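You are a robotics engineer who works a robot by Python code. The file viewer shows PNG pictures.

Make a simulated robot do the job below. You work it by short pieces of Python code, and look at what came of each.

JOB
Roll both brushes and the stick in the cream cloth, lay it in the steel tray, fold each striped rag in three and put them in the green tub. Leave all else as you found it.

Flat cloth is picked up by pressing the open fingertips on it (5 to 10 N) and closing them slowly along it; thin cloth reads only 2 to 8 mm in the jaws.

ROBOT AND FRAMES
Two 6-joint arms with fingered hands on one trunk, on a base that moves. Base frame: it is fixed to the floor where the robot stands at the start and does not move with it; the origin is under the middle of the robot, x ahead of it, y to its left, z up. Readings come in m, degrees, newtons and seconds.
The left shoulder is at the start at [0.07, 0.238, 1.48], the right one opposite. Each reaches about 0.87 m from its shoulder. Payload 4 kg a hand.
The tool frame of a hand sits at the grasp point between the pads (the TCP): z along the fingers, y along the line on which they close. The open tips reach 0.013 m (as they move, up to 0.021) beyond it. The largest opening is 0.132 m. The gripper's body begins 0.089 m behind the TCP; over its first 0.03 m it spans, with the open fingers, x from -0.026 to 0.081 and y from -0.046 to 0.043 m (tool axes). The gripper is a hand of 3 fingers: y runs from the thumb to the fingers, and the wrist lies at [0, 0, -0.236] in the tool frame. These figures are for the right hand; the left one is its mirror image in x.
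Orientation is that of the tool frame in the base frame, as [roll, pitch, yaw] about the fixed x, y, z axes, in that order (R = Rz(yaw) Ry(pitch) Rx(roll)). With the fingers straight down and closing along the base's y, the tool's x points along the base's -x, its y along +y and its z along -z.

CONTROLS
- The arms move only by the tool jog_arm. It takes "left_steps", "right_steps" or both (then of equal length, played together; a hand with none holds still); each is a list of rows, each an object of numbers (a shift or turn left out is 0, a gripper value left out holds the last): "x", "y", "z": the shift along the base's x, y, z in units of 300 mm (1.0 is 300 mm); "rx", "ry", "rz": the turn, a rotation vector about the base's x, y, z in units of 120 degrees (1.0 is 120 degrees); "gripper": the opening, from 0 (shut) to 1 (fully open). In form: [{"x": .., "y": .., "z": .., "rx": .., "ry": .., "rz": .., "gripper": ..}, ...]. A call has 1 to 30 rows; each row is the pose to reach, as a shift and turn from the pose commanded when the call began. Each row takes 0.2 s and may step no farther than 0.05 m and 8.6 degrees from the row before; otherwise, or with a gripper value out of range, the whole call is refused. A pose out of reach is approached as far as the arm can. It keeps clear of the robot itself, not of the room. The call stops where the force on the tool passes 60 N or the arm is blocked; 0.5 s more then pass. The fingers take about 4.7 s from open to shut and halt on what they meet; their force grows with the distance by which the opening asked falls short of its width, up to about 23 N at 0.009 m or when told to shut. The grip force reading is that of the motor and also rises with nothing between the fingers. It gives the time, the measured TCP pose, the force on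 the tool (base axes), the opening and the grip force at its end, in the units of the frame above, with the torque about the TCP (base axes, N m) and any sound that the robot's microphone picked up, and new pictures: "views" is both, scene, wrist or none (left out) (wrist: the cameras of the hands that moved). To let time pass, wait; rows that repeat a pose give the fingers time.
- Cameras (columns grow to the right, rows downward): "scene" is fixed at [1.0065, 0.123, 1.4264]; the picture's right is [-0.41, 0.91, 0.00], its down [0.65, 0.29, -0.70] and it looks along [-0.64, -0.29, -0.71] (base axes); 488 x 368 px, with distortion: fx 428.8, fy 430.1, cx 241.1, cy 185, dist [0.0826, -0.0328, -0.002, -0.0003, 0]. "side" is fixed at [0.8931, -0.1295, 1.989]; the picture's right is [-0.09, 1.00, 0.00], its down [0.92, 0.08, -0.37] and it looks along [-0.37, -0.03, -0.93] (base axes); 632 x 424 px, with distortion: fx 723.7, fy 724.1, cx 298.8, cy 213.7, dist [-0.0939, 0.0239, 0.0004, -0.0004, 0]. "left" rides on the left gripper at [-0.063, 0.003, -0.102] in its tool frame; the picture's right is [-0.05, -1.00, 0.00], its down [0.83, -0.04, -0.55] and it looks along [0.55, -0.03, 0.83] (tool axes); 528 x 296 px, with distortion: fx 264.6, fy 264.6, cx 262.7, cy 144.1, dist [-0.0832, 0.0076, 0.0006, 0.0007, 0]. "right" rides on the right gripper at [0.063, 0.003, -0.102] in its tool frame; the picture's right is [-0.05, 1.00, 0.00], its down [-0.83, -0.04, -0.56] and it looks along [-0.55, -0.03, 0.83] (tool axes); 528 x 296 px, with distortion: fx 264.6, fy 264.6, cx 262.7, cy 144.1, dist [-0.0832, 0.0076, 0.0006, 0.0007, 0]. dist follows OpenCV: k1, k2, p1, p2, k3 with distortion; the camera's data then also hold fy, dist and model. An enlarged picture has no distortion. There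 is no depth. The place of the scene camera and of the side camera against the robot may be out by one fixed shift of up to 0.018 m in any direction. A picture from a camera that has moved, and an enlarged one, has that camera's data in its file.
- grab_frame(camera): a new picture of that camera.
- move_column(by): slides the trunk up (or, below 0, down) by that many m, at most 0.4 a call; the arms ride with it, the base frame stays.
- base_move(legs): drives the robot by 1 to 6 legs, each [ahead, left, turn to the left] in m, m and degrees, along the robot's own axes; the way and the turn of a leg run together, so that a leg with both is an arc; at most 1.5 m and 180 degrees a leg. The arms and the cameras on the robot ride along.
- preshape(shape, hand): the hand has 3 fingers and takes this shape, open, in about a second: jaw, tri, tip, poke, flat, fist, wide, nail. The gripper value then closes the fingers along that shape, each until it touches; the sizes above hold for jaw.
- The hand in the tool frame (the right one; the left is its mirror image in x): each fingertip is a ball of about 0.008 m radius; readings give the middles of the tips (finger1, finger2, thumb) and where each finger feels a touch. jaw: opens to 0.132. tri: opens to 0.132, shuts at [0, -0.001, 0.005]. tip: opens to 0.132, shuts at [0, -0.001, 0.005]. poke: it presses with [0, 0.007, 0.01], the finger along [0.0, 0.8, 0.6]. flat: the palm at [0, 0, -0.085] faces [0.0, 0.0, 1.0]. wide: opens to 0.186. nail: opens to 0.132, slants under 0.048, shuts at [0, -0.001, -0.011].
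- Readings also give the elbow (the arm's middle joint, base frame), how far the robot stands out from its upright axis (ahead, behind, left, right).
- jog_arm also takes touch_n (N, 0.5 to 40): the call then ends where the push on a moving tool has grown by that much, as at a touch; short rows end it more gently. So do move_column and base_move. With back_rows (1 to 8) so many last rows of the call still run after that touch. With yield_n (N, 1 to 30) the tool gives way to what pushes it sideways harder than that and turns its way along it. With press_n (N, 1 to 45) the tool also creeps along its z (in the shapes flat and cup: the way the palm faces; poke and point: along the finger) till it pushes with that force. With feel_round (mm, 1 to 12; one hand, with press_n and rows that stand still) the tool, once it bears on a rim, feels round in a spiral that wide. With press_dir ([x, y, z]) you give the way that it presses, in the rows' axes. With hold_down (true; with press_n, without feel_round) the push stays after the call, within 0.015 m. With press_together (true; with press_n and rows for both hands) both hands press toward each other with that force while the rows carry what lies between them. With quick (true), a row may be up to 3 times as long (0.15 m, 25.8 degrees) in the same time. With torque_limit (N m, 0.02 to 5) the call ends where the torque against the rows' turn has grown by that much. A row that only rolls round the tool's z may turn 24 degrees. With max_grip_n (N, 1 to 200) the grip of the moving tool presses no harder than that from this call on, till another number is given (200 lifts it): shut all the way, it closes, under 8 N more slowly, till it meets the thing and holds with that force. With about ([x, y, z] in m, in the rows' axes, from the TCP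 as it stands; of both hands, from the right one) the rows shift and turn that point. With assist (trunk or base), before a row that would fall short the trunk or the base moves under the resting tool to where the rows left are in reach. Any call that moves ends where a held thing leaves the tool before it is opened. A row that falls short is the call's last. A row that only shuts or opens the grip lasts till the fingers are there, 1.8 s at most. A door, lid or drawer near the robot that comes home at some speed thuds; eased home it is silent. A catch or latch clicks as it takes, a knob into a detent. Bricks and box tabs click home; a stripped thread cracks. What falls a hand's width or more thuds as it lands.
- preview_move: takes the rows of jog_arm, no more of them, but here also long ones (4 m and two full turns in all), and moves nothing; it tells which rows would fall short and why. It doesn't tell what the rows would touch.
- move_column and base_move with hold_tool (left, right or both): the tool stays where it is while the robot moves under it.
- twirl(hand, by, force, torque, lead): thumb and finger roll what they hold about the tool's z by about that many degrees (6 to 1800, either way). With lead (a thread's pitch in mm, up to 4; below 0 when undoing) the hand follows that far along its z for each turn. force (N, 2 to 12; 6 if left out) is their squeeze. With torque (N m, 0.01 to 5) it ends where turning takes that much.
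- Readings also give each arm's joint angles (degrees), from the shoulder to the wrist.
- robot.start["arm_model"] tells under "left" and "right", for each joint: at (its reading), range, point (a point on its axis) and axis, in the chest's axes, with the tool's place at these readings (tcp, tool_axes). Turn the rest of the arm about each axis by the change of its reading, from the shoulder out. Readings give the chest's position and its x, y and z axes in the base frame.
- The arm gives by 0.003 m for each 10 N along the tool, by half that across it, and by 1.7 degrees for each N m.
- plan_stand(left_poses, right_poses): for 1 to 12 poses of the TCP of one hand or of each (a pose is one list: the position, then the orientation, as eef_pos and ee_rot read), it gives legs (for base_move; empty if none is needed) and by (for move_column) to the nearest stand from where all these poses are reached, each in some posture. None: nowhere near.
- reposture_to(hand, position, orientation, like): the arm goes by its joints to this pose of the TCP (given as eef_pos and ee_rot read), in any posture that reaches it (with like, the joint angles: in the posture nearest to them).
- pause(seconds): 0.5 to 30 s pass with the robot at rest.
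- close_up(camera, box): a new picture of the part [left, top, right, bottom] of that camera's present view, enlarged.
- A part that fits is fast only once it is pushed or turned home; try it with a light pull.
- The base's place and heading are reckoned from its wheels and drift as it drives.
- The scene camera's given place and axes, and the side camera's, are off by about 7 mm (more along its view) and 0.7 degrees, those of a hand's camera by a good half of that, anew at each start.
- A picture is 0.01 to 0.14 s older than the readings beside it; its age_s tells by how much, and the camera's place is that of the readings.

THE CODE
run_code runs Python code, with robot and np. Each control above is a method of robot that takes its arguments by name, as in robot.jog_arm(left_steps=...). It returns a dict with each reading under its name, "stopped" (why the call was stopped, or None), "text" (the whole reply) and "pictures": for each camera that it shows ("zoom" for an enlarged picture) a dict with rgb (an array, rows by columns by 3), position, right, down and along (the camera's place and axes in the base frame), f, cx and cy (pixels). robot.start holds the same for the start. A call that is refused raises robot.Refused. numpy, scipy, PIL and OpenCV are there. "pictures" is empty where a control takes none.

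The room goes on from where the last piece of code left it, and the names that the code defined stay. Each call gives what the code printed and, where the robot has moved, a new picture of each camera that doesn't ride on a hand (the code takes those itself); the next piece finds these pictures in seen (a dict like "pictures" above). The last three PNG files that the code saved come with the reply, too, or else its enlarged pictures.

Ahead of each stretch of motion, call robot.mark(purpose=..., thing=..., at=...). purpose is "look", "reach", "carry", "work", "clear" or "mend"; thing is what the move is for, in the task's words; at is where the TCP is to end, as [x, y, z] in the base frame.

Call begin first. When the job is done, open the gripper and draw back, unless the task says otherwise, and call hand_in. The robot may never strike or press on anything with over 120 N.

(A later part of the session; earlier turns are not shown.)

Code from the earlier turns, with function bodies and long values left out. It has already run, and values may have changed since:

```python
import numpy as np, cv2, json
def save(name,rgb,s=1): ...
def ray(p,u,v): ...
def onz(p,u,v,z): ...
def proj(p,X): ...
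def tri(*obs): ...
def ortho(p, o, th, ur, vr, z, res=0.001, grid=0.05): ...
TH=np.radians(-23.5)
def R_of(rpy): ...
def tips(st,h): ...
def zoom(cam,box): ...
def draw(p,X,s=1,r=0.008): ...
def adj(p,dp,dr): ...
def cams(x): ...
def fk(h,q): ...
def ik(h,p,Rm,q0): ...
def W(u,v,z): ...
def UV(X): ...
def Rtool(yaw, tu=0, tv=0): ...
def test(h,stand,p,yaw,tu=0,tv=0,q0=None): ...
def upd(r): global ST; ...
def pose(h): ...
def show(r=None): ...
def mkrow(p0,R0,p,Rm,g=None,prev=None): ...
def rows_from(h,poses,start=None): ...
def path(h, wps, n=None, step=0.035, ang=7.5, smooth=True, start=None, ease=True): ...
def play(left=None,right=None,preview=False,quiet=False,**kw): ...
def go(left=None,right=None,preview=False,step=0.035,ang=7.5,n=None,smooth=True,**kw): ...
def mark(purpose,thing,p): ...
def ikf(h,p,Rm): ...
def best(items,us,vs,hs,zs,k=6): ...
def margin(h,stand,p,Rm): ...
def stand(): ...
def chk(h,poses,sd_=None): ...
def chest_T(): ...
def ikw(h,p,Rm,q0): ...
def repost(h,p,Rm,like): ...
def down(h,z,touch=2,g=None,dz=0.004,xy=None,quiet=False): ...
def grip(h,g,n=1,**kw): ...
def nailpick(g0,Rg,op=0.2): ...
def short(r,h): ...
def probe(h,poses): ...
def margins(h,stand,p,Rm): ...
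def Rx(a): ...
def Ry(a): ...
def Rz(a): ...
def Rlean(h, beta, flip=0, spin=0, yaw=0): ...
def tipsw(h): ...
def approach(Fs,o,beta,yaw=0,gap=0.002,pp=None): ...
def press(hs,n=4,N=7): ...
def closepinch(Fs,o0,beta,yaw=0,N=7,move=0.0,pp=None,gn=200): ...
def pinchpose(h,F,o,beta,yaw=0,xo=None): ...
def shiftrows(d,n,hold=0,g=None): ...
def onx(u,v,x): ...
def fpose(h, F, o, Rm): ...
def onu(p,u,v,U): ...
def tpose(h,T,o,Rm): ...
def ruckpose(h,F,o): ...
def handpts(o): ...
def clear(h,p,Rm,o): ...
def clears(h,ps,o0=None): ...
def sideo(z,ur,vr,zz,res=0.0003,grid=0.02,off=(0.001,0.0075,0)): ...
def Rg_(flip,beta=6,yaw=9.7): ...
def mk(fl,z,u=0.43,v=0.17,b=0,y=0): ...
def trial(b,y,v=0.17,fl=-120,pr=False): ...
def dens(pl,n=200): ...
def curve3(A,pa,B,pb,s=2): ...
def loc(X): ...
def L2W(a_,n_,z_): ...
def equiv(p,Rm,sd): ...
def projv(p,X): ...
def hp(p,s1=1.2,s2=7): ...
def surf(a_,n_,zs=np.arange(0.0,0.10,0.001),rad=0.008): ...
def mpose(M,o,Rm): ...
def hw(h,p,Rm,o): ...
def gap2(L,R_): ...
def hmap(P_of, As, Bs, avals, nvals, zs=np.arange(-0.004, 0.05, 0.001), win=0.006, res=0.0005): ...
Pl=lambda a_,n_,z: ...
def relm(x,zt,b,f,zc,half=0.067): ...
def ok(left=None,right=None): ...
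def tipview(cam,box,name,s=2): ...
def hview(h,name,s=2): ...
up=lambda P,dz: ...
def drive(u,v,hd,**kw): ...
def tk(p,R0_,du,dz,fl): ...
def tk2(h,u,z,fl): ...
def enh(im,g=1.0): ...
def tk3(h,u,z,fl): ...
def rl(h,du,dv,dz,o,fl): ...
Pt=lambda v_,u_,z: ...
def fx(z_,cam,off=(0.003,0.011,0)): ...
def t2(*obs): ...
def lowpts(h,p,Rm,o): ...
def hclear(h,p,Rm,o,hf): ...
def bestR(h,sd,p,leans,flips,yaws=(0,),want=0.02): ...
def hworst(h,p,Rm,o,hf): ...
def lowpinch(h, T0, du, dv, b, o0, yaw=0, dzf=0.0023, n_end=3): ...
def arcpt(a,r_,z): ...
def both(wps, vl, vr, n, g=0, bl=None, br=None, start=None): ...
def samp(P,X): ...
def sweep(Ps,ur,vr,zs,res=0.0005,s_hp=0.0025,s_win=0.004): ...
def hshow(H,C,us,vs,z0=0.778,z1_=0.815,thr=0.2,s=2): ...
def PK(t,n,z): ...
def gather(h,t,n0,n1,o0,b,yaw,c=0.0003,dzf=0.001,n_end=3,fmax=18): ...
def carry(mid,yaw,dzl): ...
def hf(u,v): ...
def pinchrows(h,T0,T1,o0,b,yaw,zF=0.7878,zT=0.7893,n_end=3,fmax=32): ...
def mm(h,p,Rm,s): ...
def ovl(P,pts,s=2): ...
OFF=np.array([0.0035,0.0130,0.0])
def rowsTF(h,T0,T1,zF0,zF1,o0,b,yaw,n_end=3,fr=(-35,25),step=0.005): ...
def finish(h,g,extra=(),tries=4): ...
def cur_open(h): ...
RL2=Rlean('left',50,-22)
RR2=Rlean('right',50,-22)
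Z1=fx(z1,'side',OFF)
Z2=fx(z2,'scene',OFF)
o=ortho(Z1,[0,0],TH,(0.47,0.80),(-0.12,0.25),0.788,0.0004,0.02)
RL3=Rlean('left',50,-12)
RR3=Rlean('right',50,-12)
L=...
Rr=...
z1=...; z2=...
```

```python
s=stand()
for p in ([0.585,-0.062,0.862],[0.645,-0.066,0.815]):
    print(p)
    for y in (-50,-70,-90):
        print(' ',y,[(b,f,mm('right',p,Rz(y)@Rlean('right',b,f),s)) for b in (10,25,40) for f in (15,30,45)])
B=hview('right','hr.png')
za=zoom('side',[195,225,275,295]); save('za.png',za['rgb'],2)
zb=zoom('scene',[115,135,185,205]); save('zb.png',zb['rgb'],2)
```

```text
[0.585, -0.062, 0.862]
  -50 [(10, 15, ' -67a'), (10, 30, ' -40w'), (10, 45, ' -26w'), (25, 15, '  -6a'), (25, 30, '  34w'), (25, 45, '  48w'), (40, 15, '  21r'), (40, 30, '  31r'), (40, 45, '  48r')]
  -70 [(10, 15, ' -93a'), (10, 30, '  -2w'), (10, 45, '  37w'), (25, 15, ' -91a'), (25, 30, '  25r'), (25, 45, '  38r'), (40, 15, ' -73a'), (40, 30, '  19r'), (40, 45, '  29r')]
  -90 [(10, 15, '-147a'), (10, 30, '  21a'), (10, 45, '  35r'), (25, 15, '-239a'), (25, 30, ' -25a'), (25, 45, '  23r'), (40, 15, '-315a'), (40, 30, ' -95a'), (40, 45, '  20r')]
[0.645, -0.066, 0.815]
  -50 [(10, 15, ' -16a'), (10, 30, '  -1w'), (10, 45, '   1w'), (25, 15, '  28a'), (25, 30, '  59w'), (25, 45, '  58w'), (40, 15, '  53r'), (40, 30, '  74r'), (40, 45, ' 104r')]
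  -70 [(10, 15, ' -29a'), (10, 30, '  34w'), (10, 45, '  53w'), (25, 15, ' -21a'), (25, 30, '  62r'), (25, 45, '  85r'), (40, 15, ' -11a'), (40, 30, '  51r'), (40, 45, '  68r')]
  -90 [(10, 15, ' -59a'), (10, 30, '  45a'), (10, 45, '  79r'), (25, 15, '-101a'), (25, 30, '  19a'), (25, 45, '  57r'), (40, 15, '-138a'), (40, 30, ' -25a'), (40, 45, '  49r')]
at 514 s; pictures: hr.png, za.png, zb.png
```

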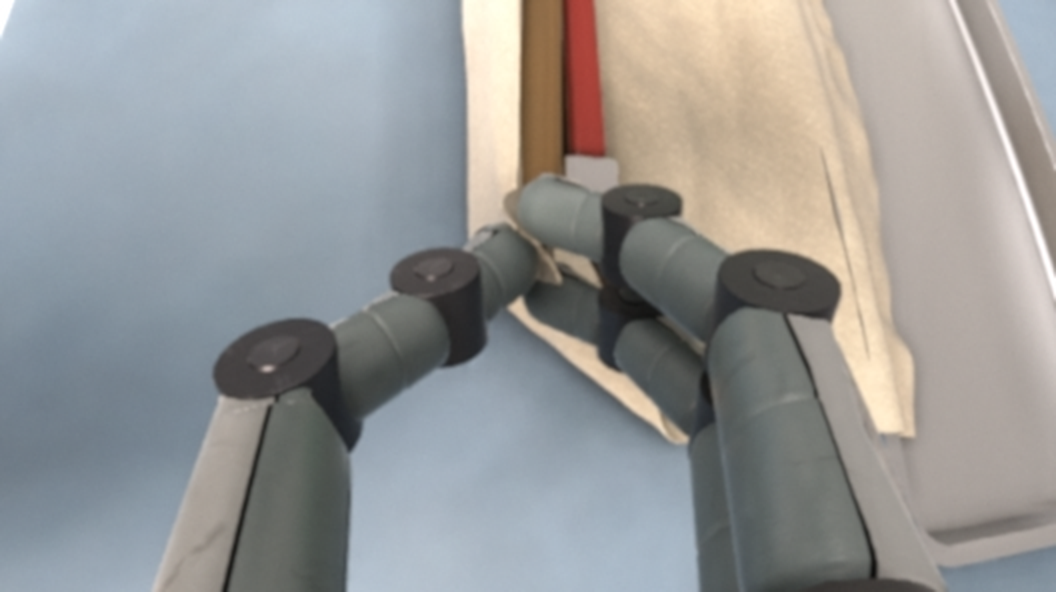

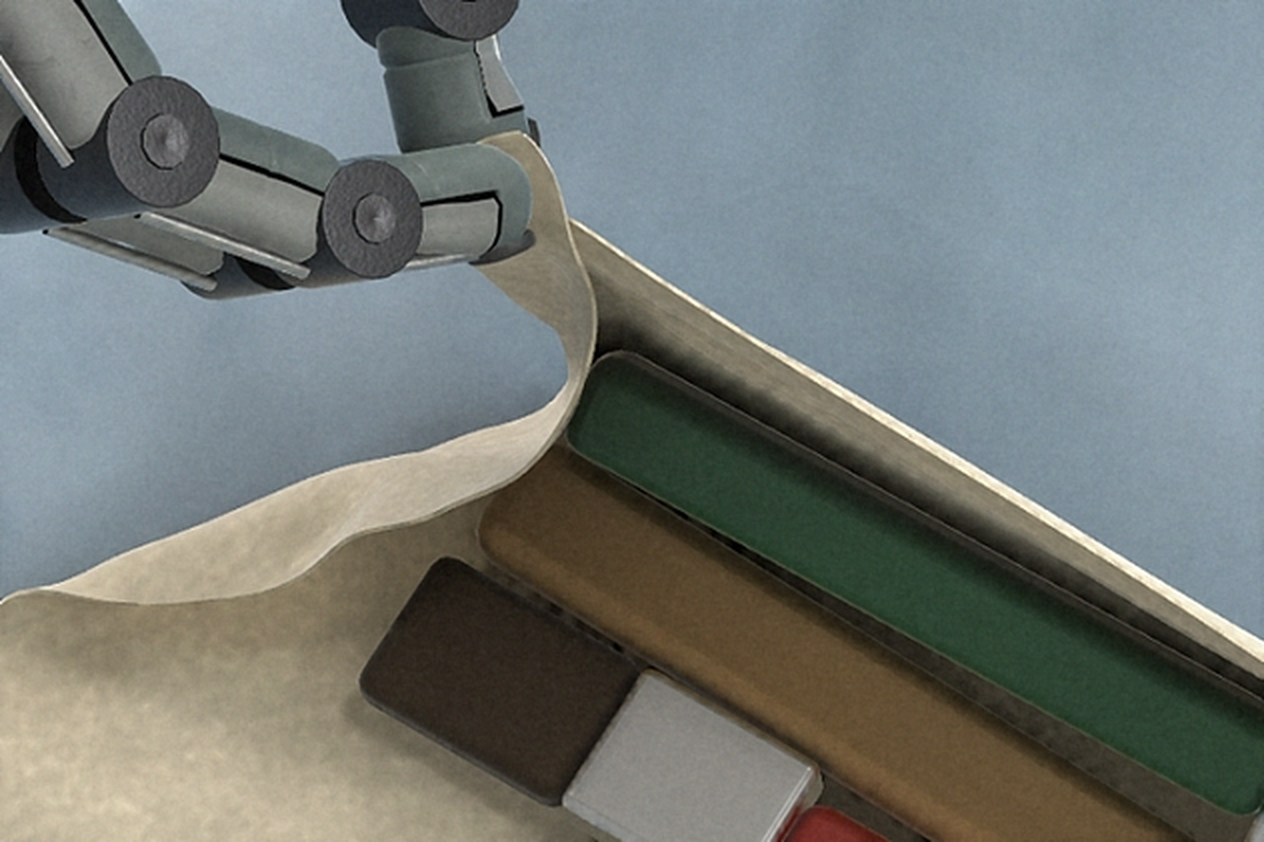

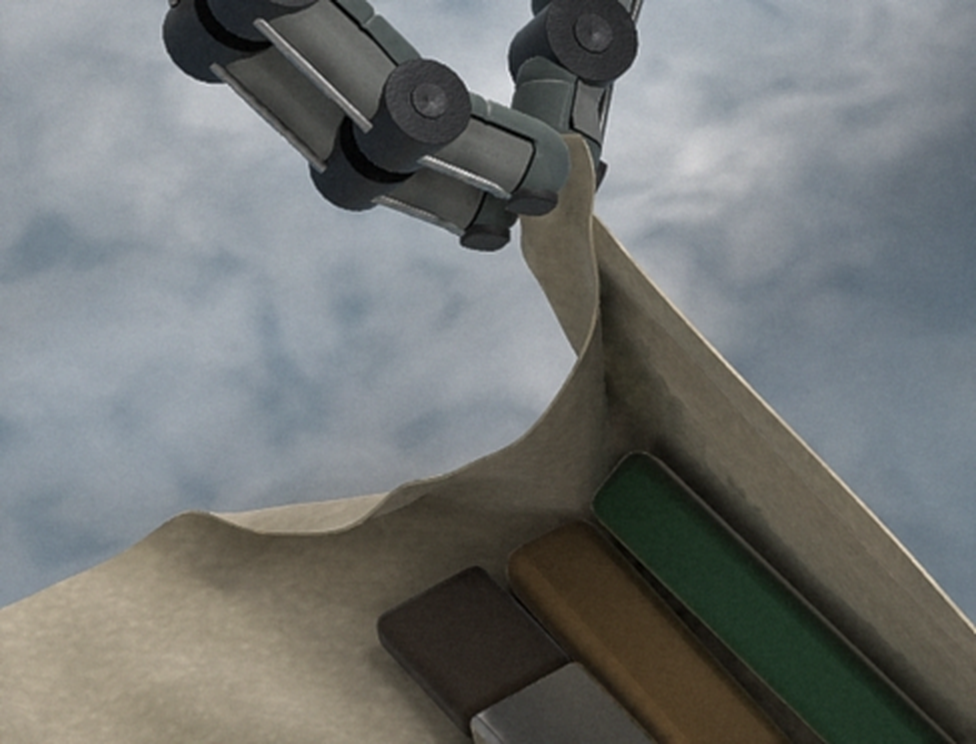

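```python
RR4=Rz(-72)@Rlean('right',24,40)
Rr=path('right',[(np.array([0.582,-0.062,0.867]),Rz(-36)@Rlean('right',44,16),0),(np.array([0.586,-0.069,0.866]),RR4,0)],n=9)
L=path('left',[(np.array([0.597,0.175,0.869]),Rlean('left',50,-5),0)],n=9)
print(chk('left',[(x[0],x[1]) for x in L]),chk('right',[(x[0],x[1]) for x in Rr]),RR4[:,1],RR4[:,2])
if ok(L,Rr):
    r=play(left=L,right=Rr)
    z1=zoom('side',[170,215,370,370]); save('z1.png',z1['rgb'],2)
    zb=zoom('scene',[105,135,195,225]); save('zb.png',zb['rgb'],2)
```

```text
(0.04, 'ring', 0) (0.028, 'ring', 4) [ 0.23672075 -0.72855156 -0.64278761] [ 0.2053699   0.68416385 -0.69981642]
Traceback (most recent call last):
  File "code269", line 6, in <module>
    r=play(left=L,right=Rr)
  File "code7", line 68, in play
    r=upd(robot.jog_arm(**a,**kw))
          ~~~~~~~~~~~~~^^^^^^^^^^
Refused: row 6 steps farther than a row can; nothing moved
at 514 s; pictures: scene, side
```

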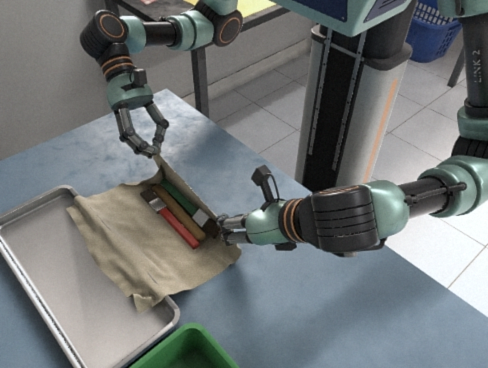

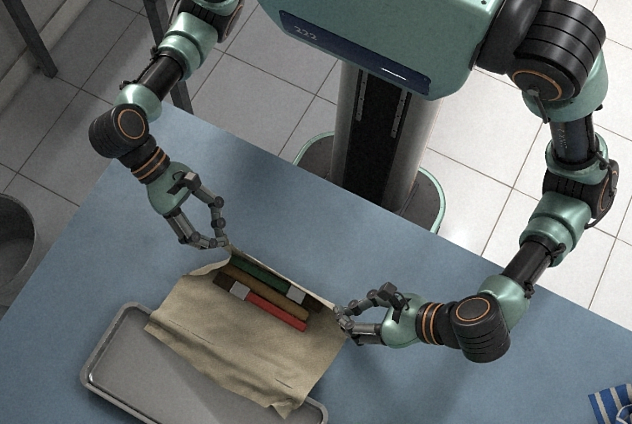

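```python
from scipy.spatial.transform import Rotation as Rot
def maxstep(h,rows):
    p,Rm=pose(h); a=d=0
    for x in rows:
        d=max(d,np.linalg.norm(x[0]-p)); a=max(a,np.degrees(Rot.from_matrix(x[1]@Rm.T).magnitude())); p,Rm=x[0],x[1]
    return round(float(d),4),round(float(a),2)
Rr=path('right',[(np.array([0.582,-0.062,0.867]),Rz(-36)@Rlean('right',44,16),0),(np.array([0.586,-0.069,0.866]),RR4,0)],n=13)
L=path('left',[(np.array([0.597,0.175,0.869]),Rlean('left',50,-5),0)],n=13)
print(maxstep('right',Rr))
if maxstep('right',Rr)[1]<8.4 and ok(L,Rr):
    r=play(left=L,right=Rr)
    z1=zoom('side',[170,215,370,370]); save('z1.png',z1['rgb'],2)
    zb=zoom('scene',[105,135,195,225]); save('zb.png',zb['rgb'],2)
```

```text
(0.0015, 7.07)
left uvz [0.5971 0.1744 0.8683] z [ 0.06 -0.77 -0.64] y [1.   0.   0.08] open 0.0 gf 15.6 F [1.5 0.2 2.9] q [-5.8, 20.2, 0.0, 114.4, 69.9, -91.5, 14.6]
right uvz [ 0.5867 -0.0688  0.8663] z [ 0.21  0.68 -0.7 ] y [ 0.24 -0.73 -0.64] open 0.0019 gf 6.7 F [-1.5 -0.2  0.5] q [-13.5, 12.7, 0.0, 125.7, 53.6, -88.4, 96.3]
t 516.7 stopped None chest [0.209 0.042 1.256] base [0.2089, -0.0491, -23.3]
  | left joints allow a turn about the tool's z of: [180.0, -150.0]
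  | right joints allow a turn about the tool's z of: [70.0, -260.0]
at 517 s; pictures: scene, side, z1.png, zb.png
```

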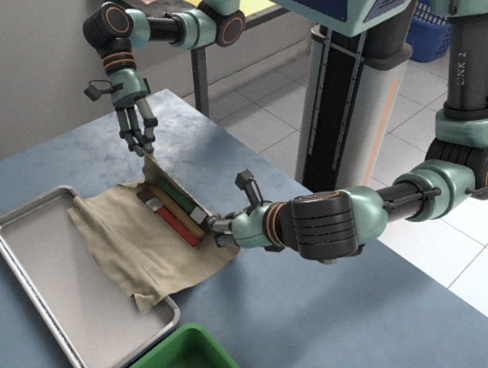

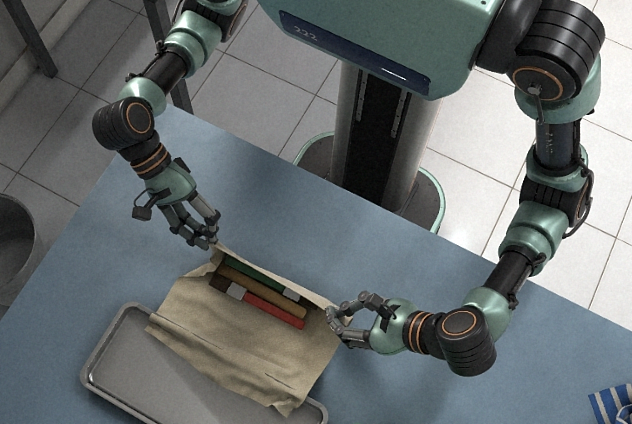

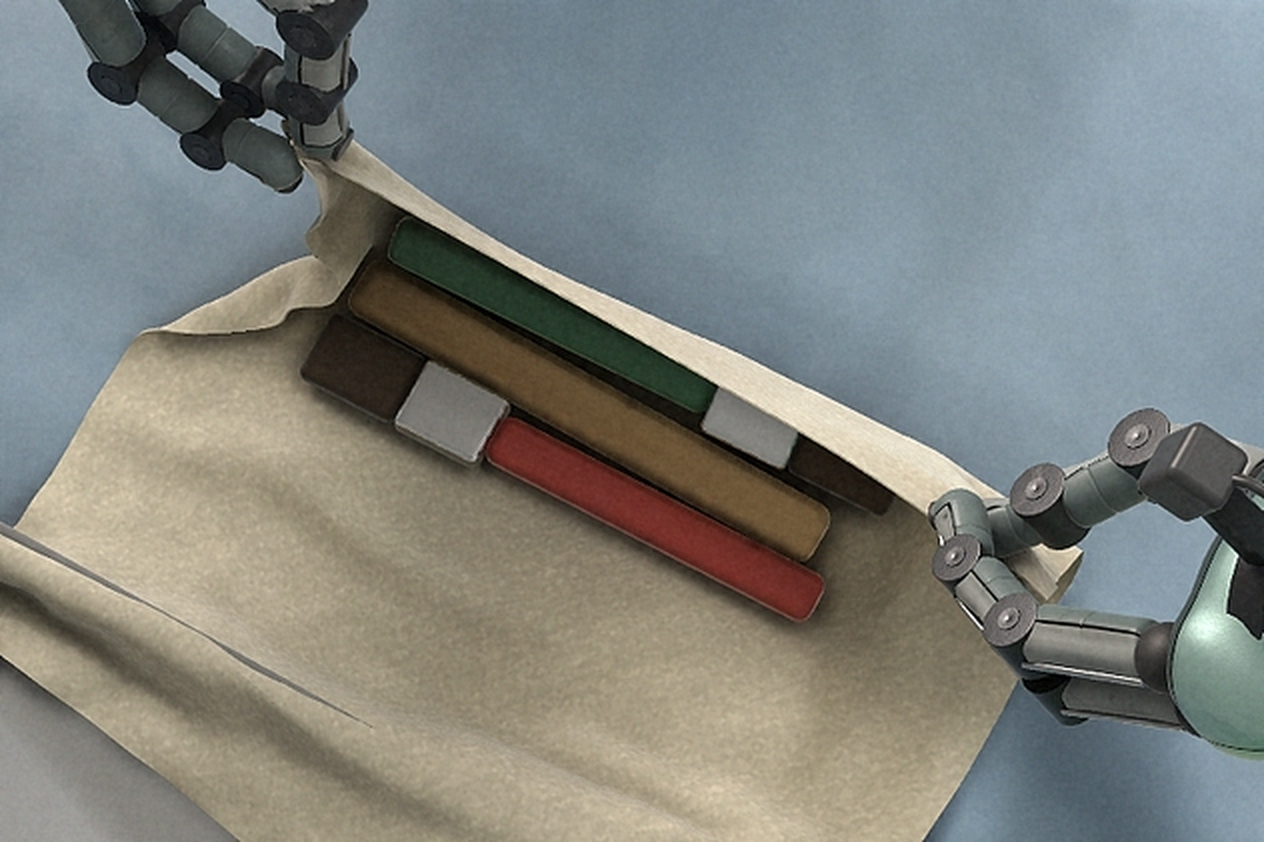

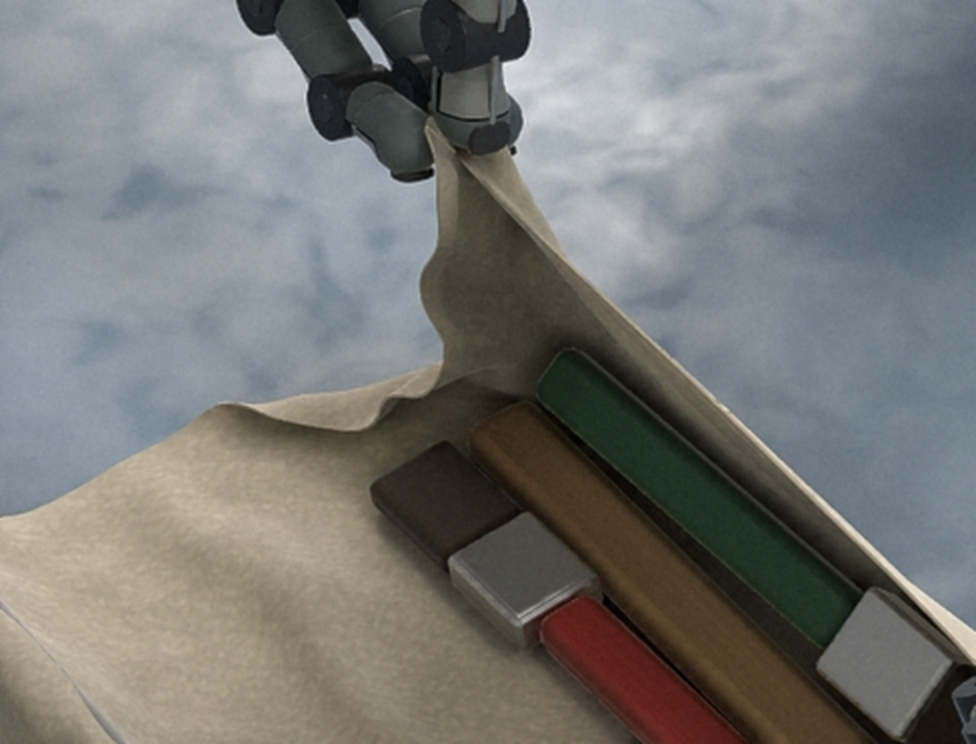

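```python
eR=np.array([0.512,-0.088,0.812]); eL=np.array([0.552,0.152,0.845])
for Rm in (RR4,Rz(-60)@Rlean('right',30,35),Rz(-50)@Rlean('right',35,30)):
    print(clear('right',eR,Rm,0.002),chk('right',[(eR,Rm)]))
RR5=Rz(-58)@Rlean('right',32,35)
Rr=path('right',[(np.array([0.545,-0.082,0.846]),Rz(-65)@Rlean('right',28,38),0),(eR,RR5,0)],n=8)
L=path('left',[(eL,Rlean('left',52,-12),0)],n=8)
print(chk('left',[(x[0],x[1]) for x in L]),chk('right',[(x[0],x[1]) for x in Rr]),[round(float(np.linalg.norm(a[0]-b[0])),3) for a,b in zip(L,Rr)])
```

```text
0.009476889263109698 (0.026, 'ring', 0)
0.008875867407525504 (0.026, 'ring', 0)
0.008492186421713075 (0.027, 'ring', 0)
(0.039, 'ring', 7) (0.025, 'ring', 4) [0.244, 0.245, 0.246, 0.247, 0.246, 0.246, 0.246, 0.246]
at 517 s; pictures: none, as the robot has not moved
```

```python
eL=np.array([0.552,0.149,0.845])
L=path('left',[(eL,Rlean('left',52,-12),0)],n=8)
r=play(left=L,right=Rr)
z1=zoom('side',[170,195,370,370]); save('z1.png',z1['rgb'],2)
zb=zoom('scene',[95,125,225,235]); save('zb.png',zb['rgb'],2)
```

```text
left uvz [0.5519 0.1489 0.8455] z [ 0.12 -0.79 -0.61] y [ 0.98 -0.01  0.21] open 0.0 gf 16.2 F [1.7 0.4 2.9] q [-18.0, 17.0, 0.0, 120.5, 66.3, -83.4, 4.5]
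right uvz [ 0.5114 -0.0885  0.8126] z [ 0.19  0.69 -0.7 ] y [ 0.43 -0.7  -0.57] open 0.0019 gf 7.4 F [-1.2 -0.6  1. ] q [-30.0, 21.0, 0.0, 126.3, 59.4, -73.7, 76.1]
t 518.9 stopped None chest [0.208 0.042 1.256] base [0.2089, -0.0491, -23.3]
  | left joints allow a turn about the tool's z of: [170.0, -160.0]
  | right joints allow a turn about the tool's z of: [90.0, -240.0]
at 519 s; pictures: scene, side, z1.png, zb.png
```

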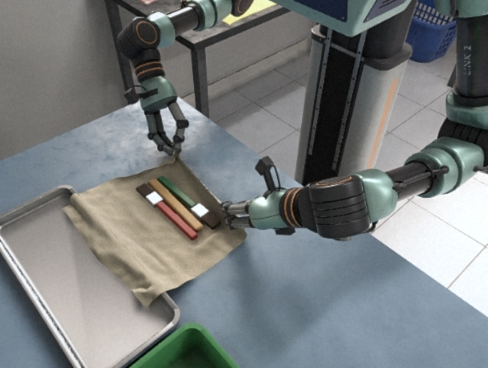

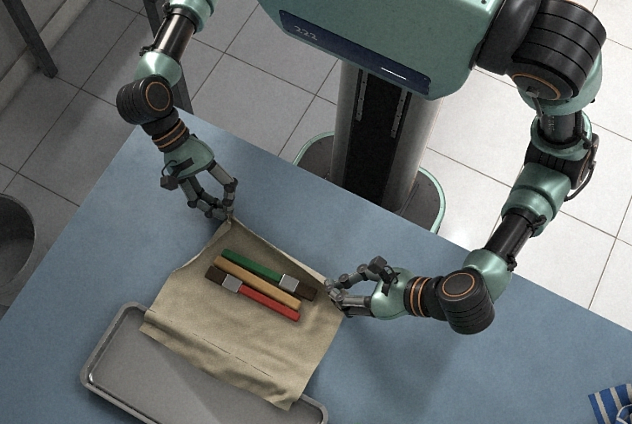

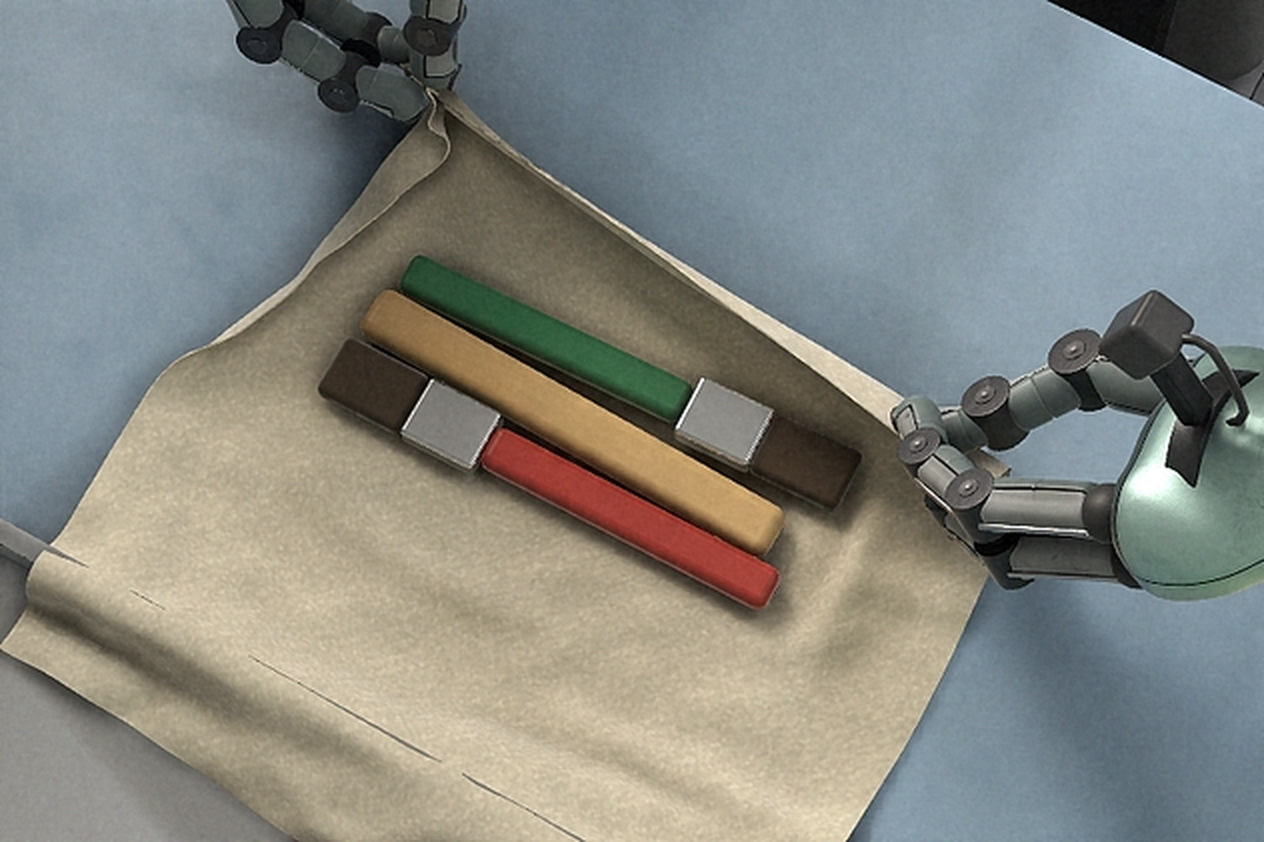

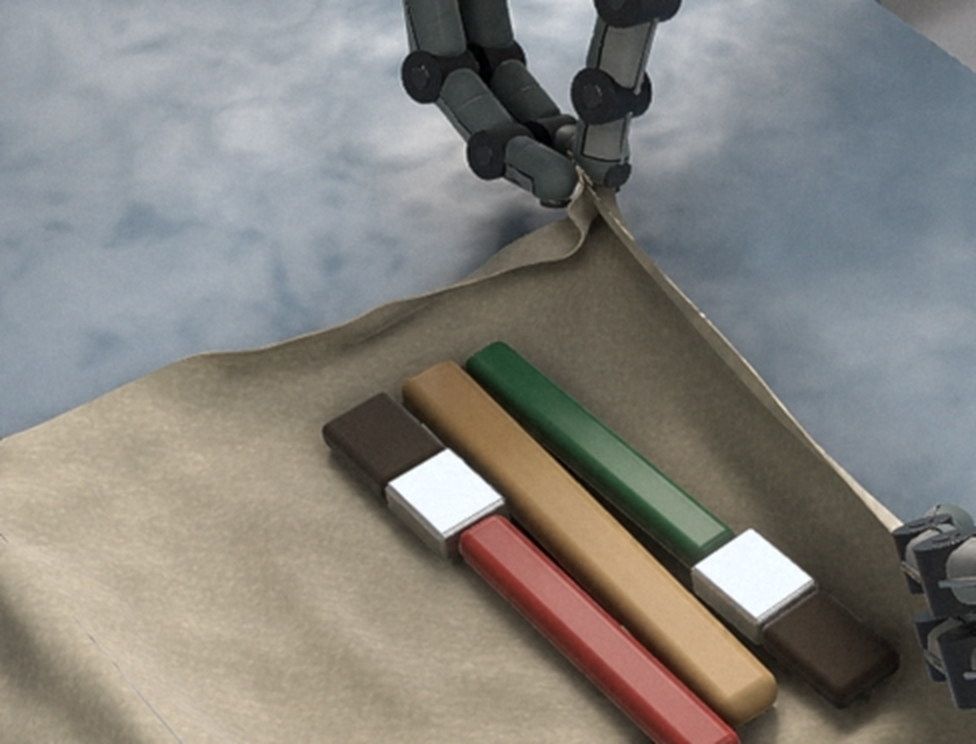

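```python
pr,Rr_=pose('right')
Rr=[(pr+[0,0,0.0015*i],Rr_,0.026/0.132) for i in range(1,5)]
RR6=Rlean('right',55,-18)
Rr+=path('right',[(pr+[-0.010,-0.020,0.030],Rz(-35)@Rlean('right',45,14),0.034/0.132),(np.array([0.497,-0.098,0.846]),RR6,0.034/0.132)],n=12,start=(Rr[-1][0],Rr_))
print(chk('right',[(x[0],x[1]) for x in Rr]),maxstep('right',Rr))
mark('mend','near edge of the cream cloth',[0.50,-0.07,0.80])
if ok(None,Rr):
    r=play(right=Rr)
    z1=zoom('side',[170,195,370,370]); save('z1.png',z1['rgb'],2)
    zb=zoom('scene',[95,125,225,235]); save('zb.png',zb['rgb'],2)
    B=hview('right','hr.png')
```

```text
(0.011, 'ring', 8) (0.0079, 7.08)
left uvz [0.5518 0.1488 0.8456] z [ 0.12 -0.79 -0.61] y [ 0.98 -0.01  0.21] open 0.0 gf 15.5 F [1.6 0.6 2.9] q [-18.0, 17.0, 0.0, 120.5, 66.3, -83.4, 4.5]
right uvz [ 0.4971 -0.0983  0.8459] z [ 0.18  0.82 -0.54] y [0.95 0.   0.31] open 0.0335 gf 0.1 F [-1.4 -1.7  0.9] q [-34.5, 36.3, 0.0, 125.1, 83.9, -60.5, -7.1]
t 522.6 stopped None chest [0.208 0.041 1.256] base [0.2089, -0.0491, -23.3]
  | right joints allow a turn about the tool's z of: [180.0, -160.0]
at 523 s; pictures: scene, side, z1.png, zb.png, hr.png
```

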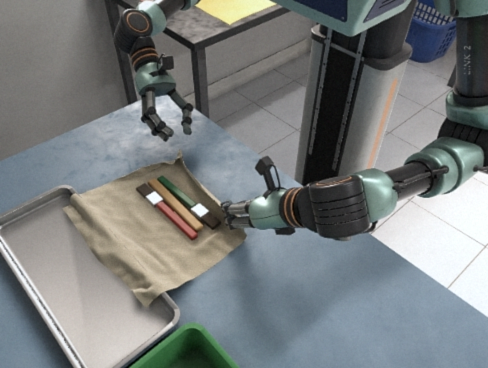

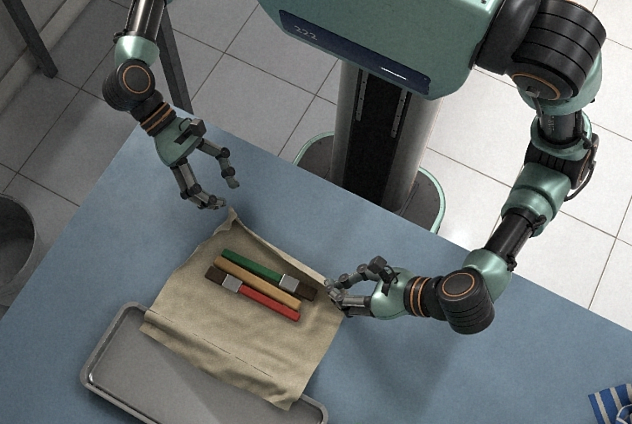

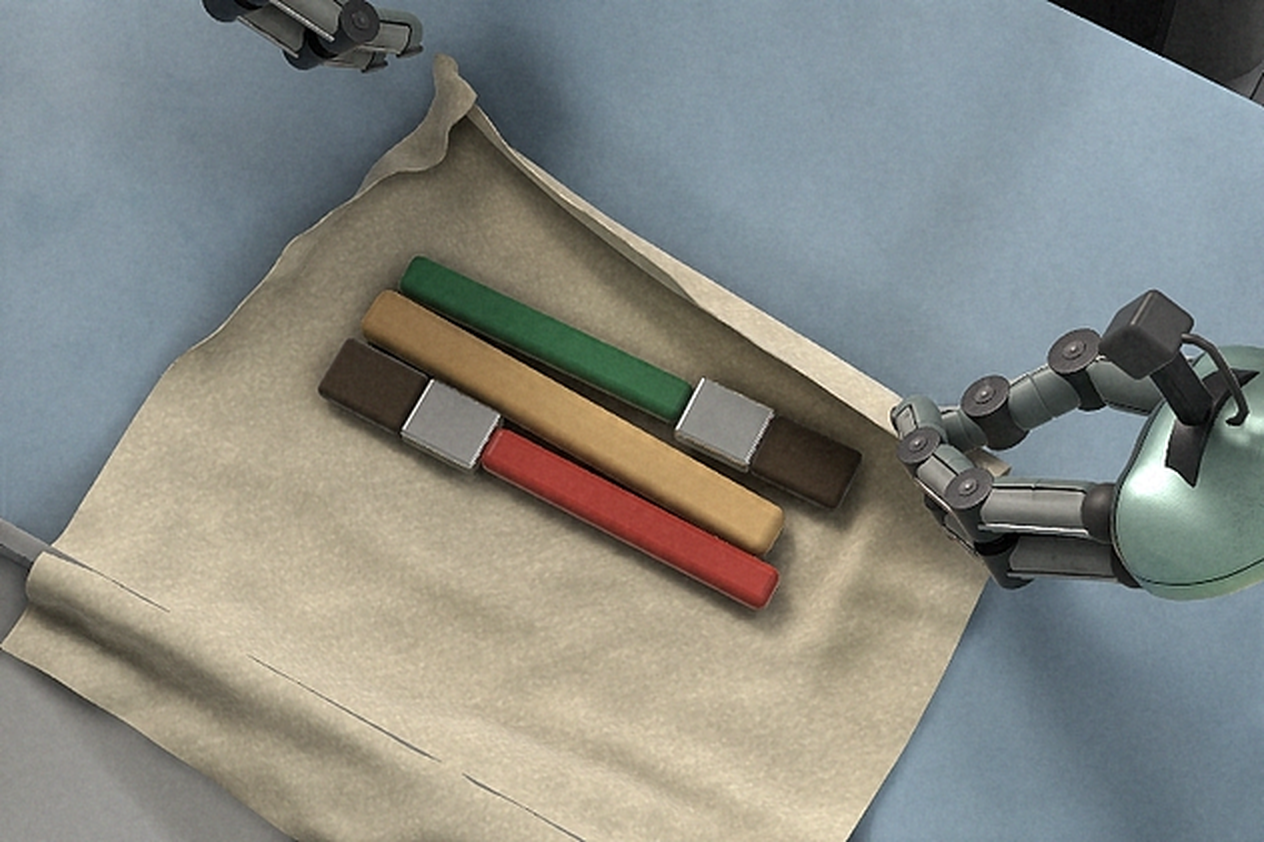

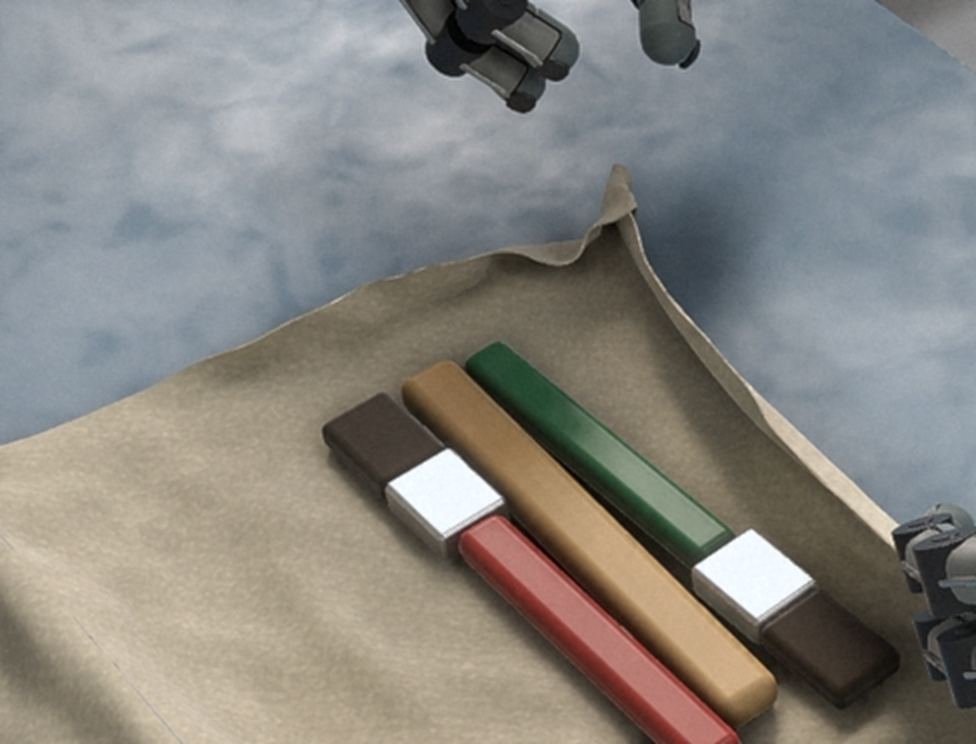

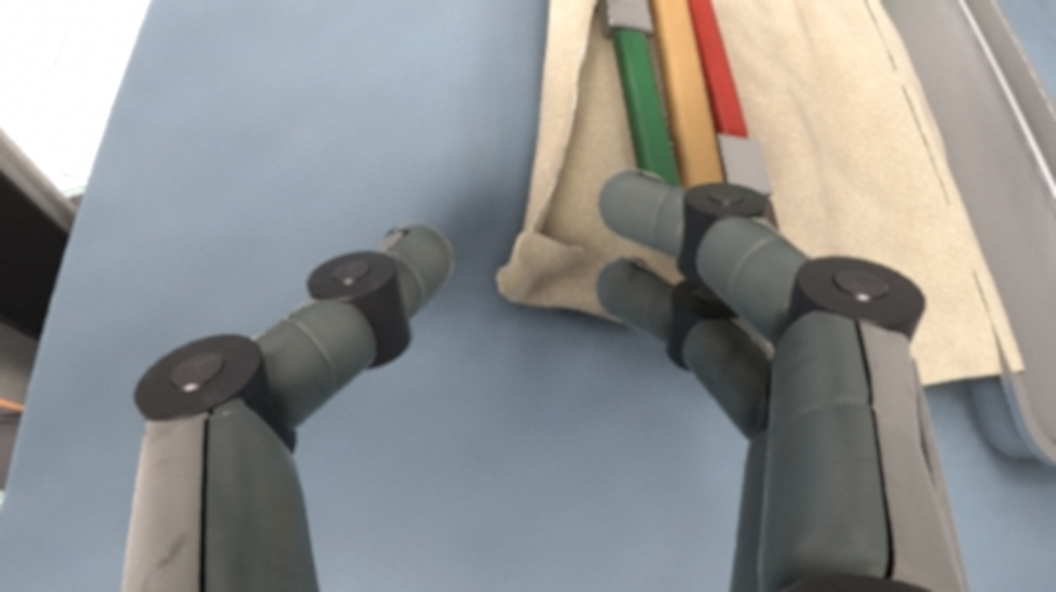

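```python
za=fx(zoom('side',[208,200,268,262]),'side',OFF); save('za.png',za['rgb'],2)
zb=fx(zoom('scene',[140,145,200,200]),'scene',OFF); save('zb.png',zb['rgb'],2)
zr=zoom('right',[230,70,340,170]); save('zr.png',zr['rgb'],2)
```

```text
at 523 s; pictures: za.png, zb.png, zr.png
```

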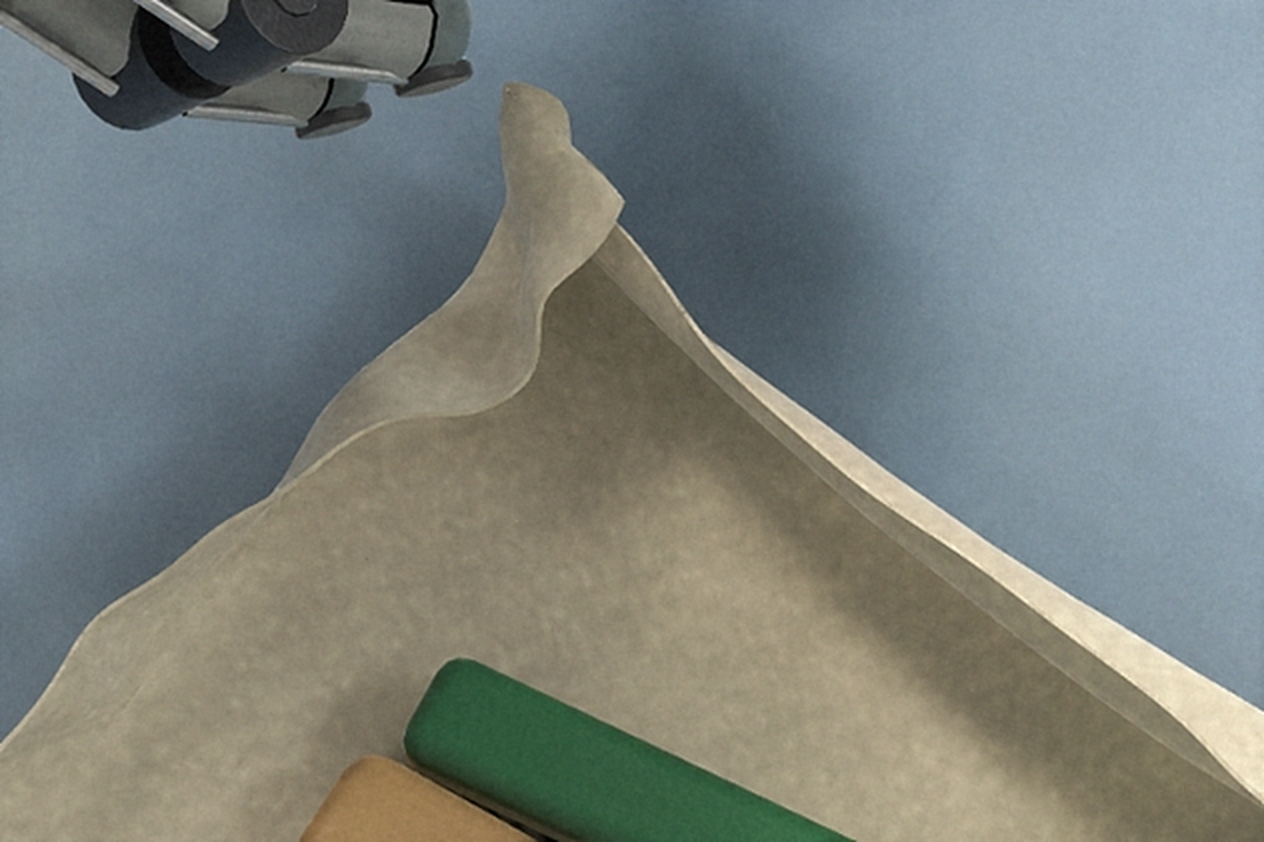

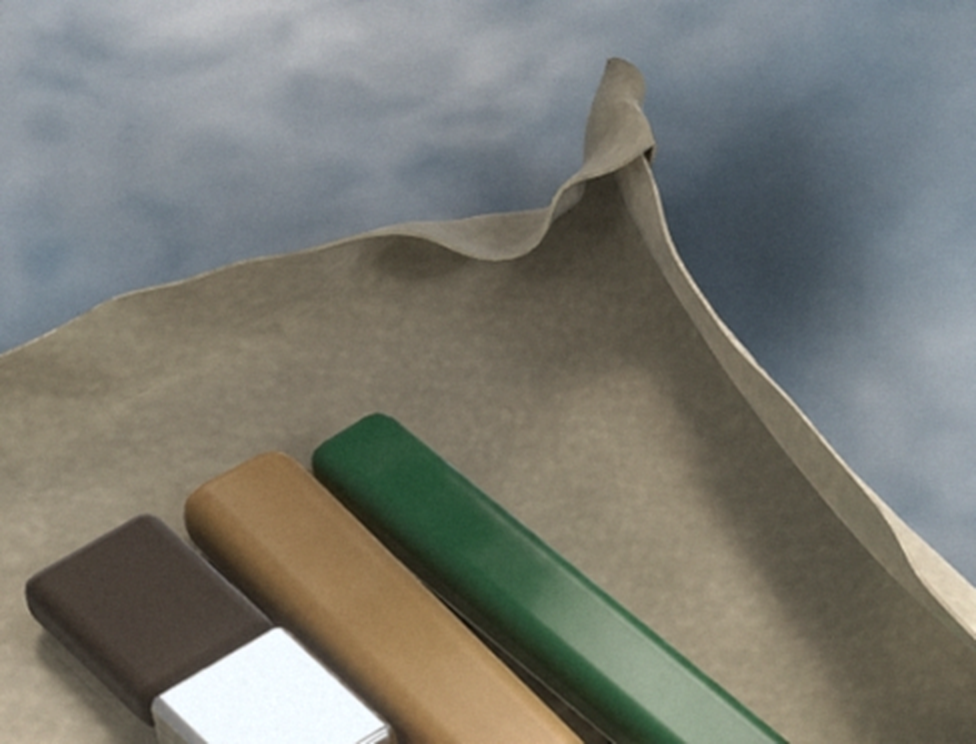

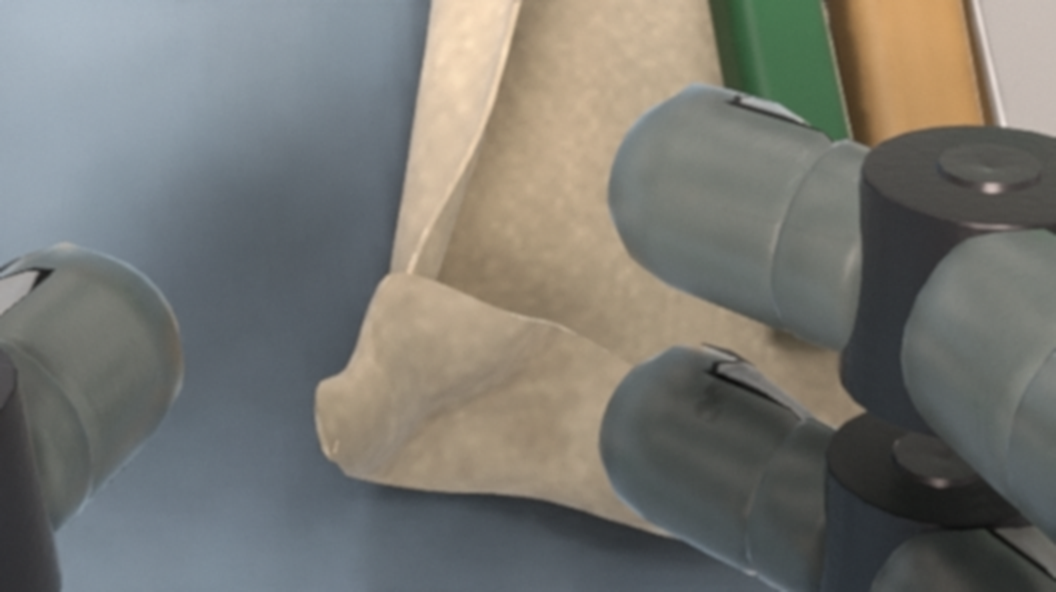

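```python
print('tip',t2((za,508,85),(zb,612,59)),'ear',t2((za,622,203),(zb,653,148)))
print('side',curve3(za,[(600,240),(548,297),(538,355),(510,398),(440,415),(370,428),(280,492),(200,545),(100,612)],zb,[(653,148),(620,170),(575,180),(555,205),(540,243),(500,260),(450,248),(400,235),(330,245),(230,265),(110,298),(0,355)]))
print('true',curve3(za,[(625,232),(665,285),(710,345),(780,412),(860,487),(1000,590),(1150,700)],zb,[(645,160),(660,205),(680,260),(720,325),(770,385),(830,455),(885,520),(915,575),(975,650)]))
for pt in [(455,300),(330,400),(290,470),(505,180),(730,355),(900,470)]: print(pt,np.round(UV(onz(za,pt[0]/2,pt[1]/2,0.787)),4))
print('green end',t2((za,455,660),(zb,380,415)))
```

```text
tip (array([ 0.5003, -0.0862,  0.8027]), array([0.0003, 0.0003])) ear (array([ 0.5075, -0.0652,  0.8019]), array([0.0006, 0.0006]))
side [[ 0.51267967 -0.06484794  0.8019      0.0001    ]
 [ 0.52283926 -0.06664594  0.8022      0.        ]
 [ 0.52948597 -0.06462822  0.7991      0.        ]
 [ 0.53538714 -0.06566078  0.7959      0.        ]
 [ 0.54147586 -0.07239112  0.7958      0.0001    ]
 [ 0.5481786  -0.07852735  0.7989      0.0001    ]
 [ 0.56183509 -0.08360279  0.8007      0.        ]
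 [ 0.57287994 -0.08894145  0.8006      0.        ]
 [ 0.58611384 -0.0960544   0.7984      0.        ]]
true [[ 0.49497252 -0.07603664  0.7521      0.        ]
 [ 0.50488053 -0.06245977  0.7712      0.        ]
 [ 0.52636728 -0.03839611  0.8281      0.        ]
 [ 0.52013509 -0.03434521  0.7948      0.        ]
 [ 0.52687713 -0.01800126  0.804       0.        ]
 [ 0.53097148  0.00493357  0.8058      0.        ]
 [ 0.53517743  0.02911642  0.8073      0.        ]]
(455, 300) [ 0.5245 -0.0813  0.787 ]
(330, 400) [ 0.5442 -0.0885  0.787 ]
(290, 470) [ 0.555 -0.088  0.787]
(505, 180) [ 0.5068 -0.0842  0.787 ]
(730, 355) [ 0.514  -0.0459  0.787 ]
(900, 470) [ 0.5173 -0.0186  0.787 ]
green end (array([ 0.5685, -0.0553,  0.7899]), array([0.0005, 0.0005]))
at 523 s; pictures: none, as the robot has not moved
```

```python
s=stand()
for y in (0,12,25):
    print(y,[(b,f,mm('right',[0.53,-0.068,0.803],Rz(y)@Rlean('right',b,f),s),mm('right',[0.485,-0.10,0.803],Rz(y)@Rlean('right',b,f),s)) for b in (30,38,46) for f in (0,8,16)])
Rm=Rz(12)@Rlean('right',38,6); p=fpose('right',np.array([0.548,-0.062,0.7908]),0.02,Rm)
X,rr=hw('right',p,Rm,0.02)
for x,r_ in zip(X,rr):
    if x[2]-r_<0.815: print(np.round(x,4),r_)
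```

```text
0 [(30, 0, '  36w', '  24r'), (30, 8, '   9w', '  28w'), (30, 16, ' -14w', '  -0w'), (38, 0, '  43r', '  28r'), (38, 8, '  37w', '  36r'), (38, 16, '  13w', '  34w'), (46, 0, '  51r', '  33r'), (46, 8, '  60r', '  41r'), (46, 16, '  42w', '  51r')]
12 [(30, 0, '  10w', '  30w'), (30, 8, ' -17w', '  -6w'), (30, 16, ' -40w', ' -35w'), (38, 0, '  30w', '  37r'), (38, 8, '   2w', '  20w'), (38, 16, ' -22w', ' -10w'), (46, 0, '  48w', '  45r'), (46, 8, '  22w', '  44w'), (46, 16, '  -1w', '  14w')]
25 [(30, 0, ' -17w', '  -6w'), (30, 8, ' -42w', ' -39w'), (30, 16, ' -62w', ' -65w'), (38, 0, '  -7w', '   9w'), (38, 8, ' -32w', ' -24w'), (38, 16, ' -53w', ' -51w'), (46, 0, '   3w', '  20w'), (46, 8, ' -20w', ' -10w'), (46, 16, ' -41w', ' -35w')]
[ 0.511  -0.0608  0.8028] 0.0108
[ 0.5102 -0.0642  0.807 ] 0.0111
[ 0.5094 -0.0676  0.8112] 0.0114
[ 0.5086 -0.071   0.8155] 0.0117
[ 0.5078 -0.0744  0.8197] 0.012
[ 0.5078 -0.0744  0.8197] 0.012
[ 0.5049 -0.0792  0.8254] 0.012375
[ 0.548  -0.062   0.7908] 0.0095
[ 0.5522 -0.0642  0.7943] 0.009875
[ 0.5565 -0.0663  0.7977] 0.010249999999999999
[ 0.5607 -0.0685  0.8012] 0.010624999999999999
[ 0.5649 -0.0706  0.8046] 0.011
[ 0.5649 -0.0706  0.8046] 0.011
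[ 0.5691 -0.0744  0.8102] 0.01125
[ 0.5733 -0.0782  0.8157] 0.0115
[ 0.5775 -0.082   0.8213] 0.01175
[ 0.5817 -0.0858  0.8269] 0.012
[ 0.5817 -0.0858  0.8269] 0.012
[ 0.5456 -0.0432  0.8055] 0.0095
[ 0.5498 -0.0453  0.8089] 0.009875
[ 0.554  -0.0475  0.8124] 0.010249999999999999
[ 0.5583 -0.0496  0.8158] 0.010624999999999999
[ 0.5625 -0.0518  0.8193] 0.011
[ 0.5625 -0.0518  0.8193] 0.011
[ 0.5667 -0.0556  0.8249] 0.01125
at 523 s; pictures: none, as the robot has not moved
```

```python
RRs=Rz(0)@Rlean('right',45,13); oS=0.05; g=oS/0.132
Fp=[(0.553,-0.058,0.7912),(0.551,-0.072,0.7912),(0.546,-0.086,0.7912),(0.536,-0.098,0.7912),(0.522,-0.106,0.7912),(0.508,-0.110,0.7912)]
ps=[fpose('right',np.array(F),oS,RRs) for F in Fp]
Rr=path('right',[(ps[0]+[-0.004,-0.004,0.028],RRs,g),(ps[0],RRs,g)],n=9)+[(p,RRs,g) for p in ps[1:]]
pl,Rl=pose('left')
L=[(pl+np.array([0,0.012,0])*min(max((i-8)/5,0),1),Rl,0) for i in range(len(Rr))]
print(chk('right',[(x[0],x[1]) for x in Rr]),maxstep('right',Rr),clear('right',ps[0],RRs,oS),ps[0]-tpose('right',np.zeros(3),oS,RRs))
if ok(L,Rr):
    r=play(left=L,right=Rr)
    z1=zoom('side',[170,195,370,370]); save('z1.png',z1['rgb'],2)
    zb=zoom('scene',[95,125,225,235]); save('zb.png',zb['rgb'],2)
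    B=hview('right','hr.png')
```

```text
(0.021, 'ring', 0) (0.0161, 4.85) 0.001699999999999988 [ 0.48978504 -0.05022183  0.81522851]
left uvz [0.5515 0.1603 0.8458] z [ 0.12 -0.79 -0.6 ] y [ 0.98 -0.01  0.21] open 0.0 gf 16.0 F [1.6 0.5 3.1] q [-18.3, 20.5, 0.0, 120.2, 69.3, -81.4, 4.6]
right uvz [ 0.4792 -0.1046  0.8101] z [-0.16  0.71 -0.69] y [ 0.97  0.   -0.22] open 0.0496 gf 0.1 F [-0.7 -1.8  1.3] q [-20.5, 22.9, 0.0, 118.3, 68.1, -95.3, 21.0]
t 525.8 stopped None chest [0.208 0.042 1.256] base [0.2089, -0.0491, -23.3]
  | left joints allow a turn about the tool's z of: [170.0, -160.0]
  | right joints allow a turn about the tool's z of: [150.0, -190.0]
at 526 s; pictures: scene, side, z1.png, zb.png, hr.png
```

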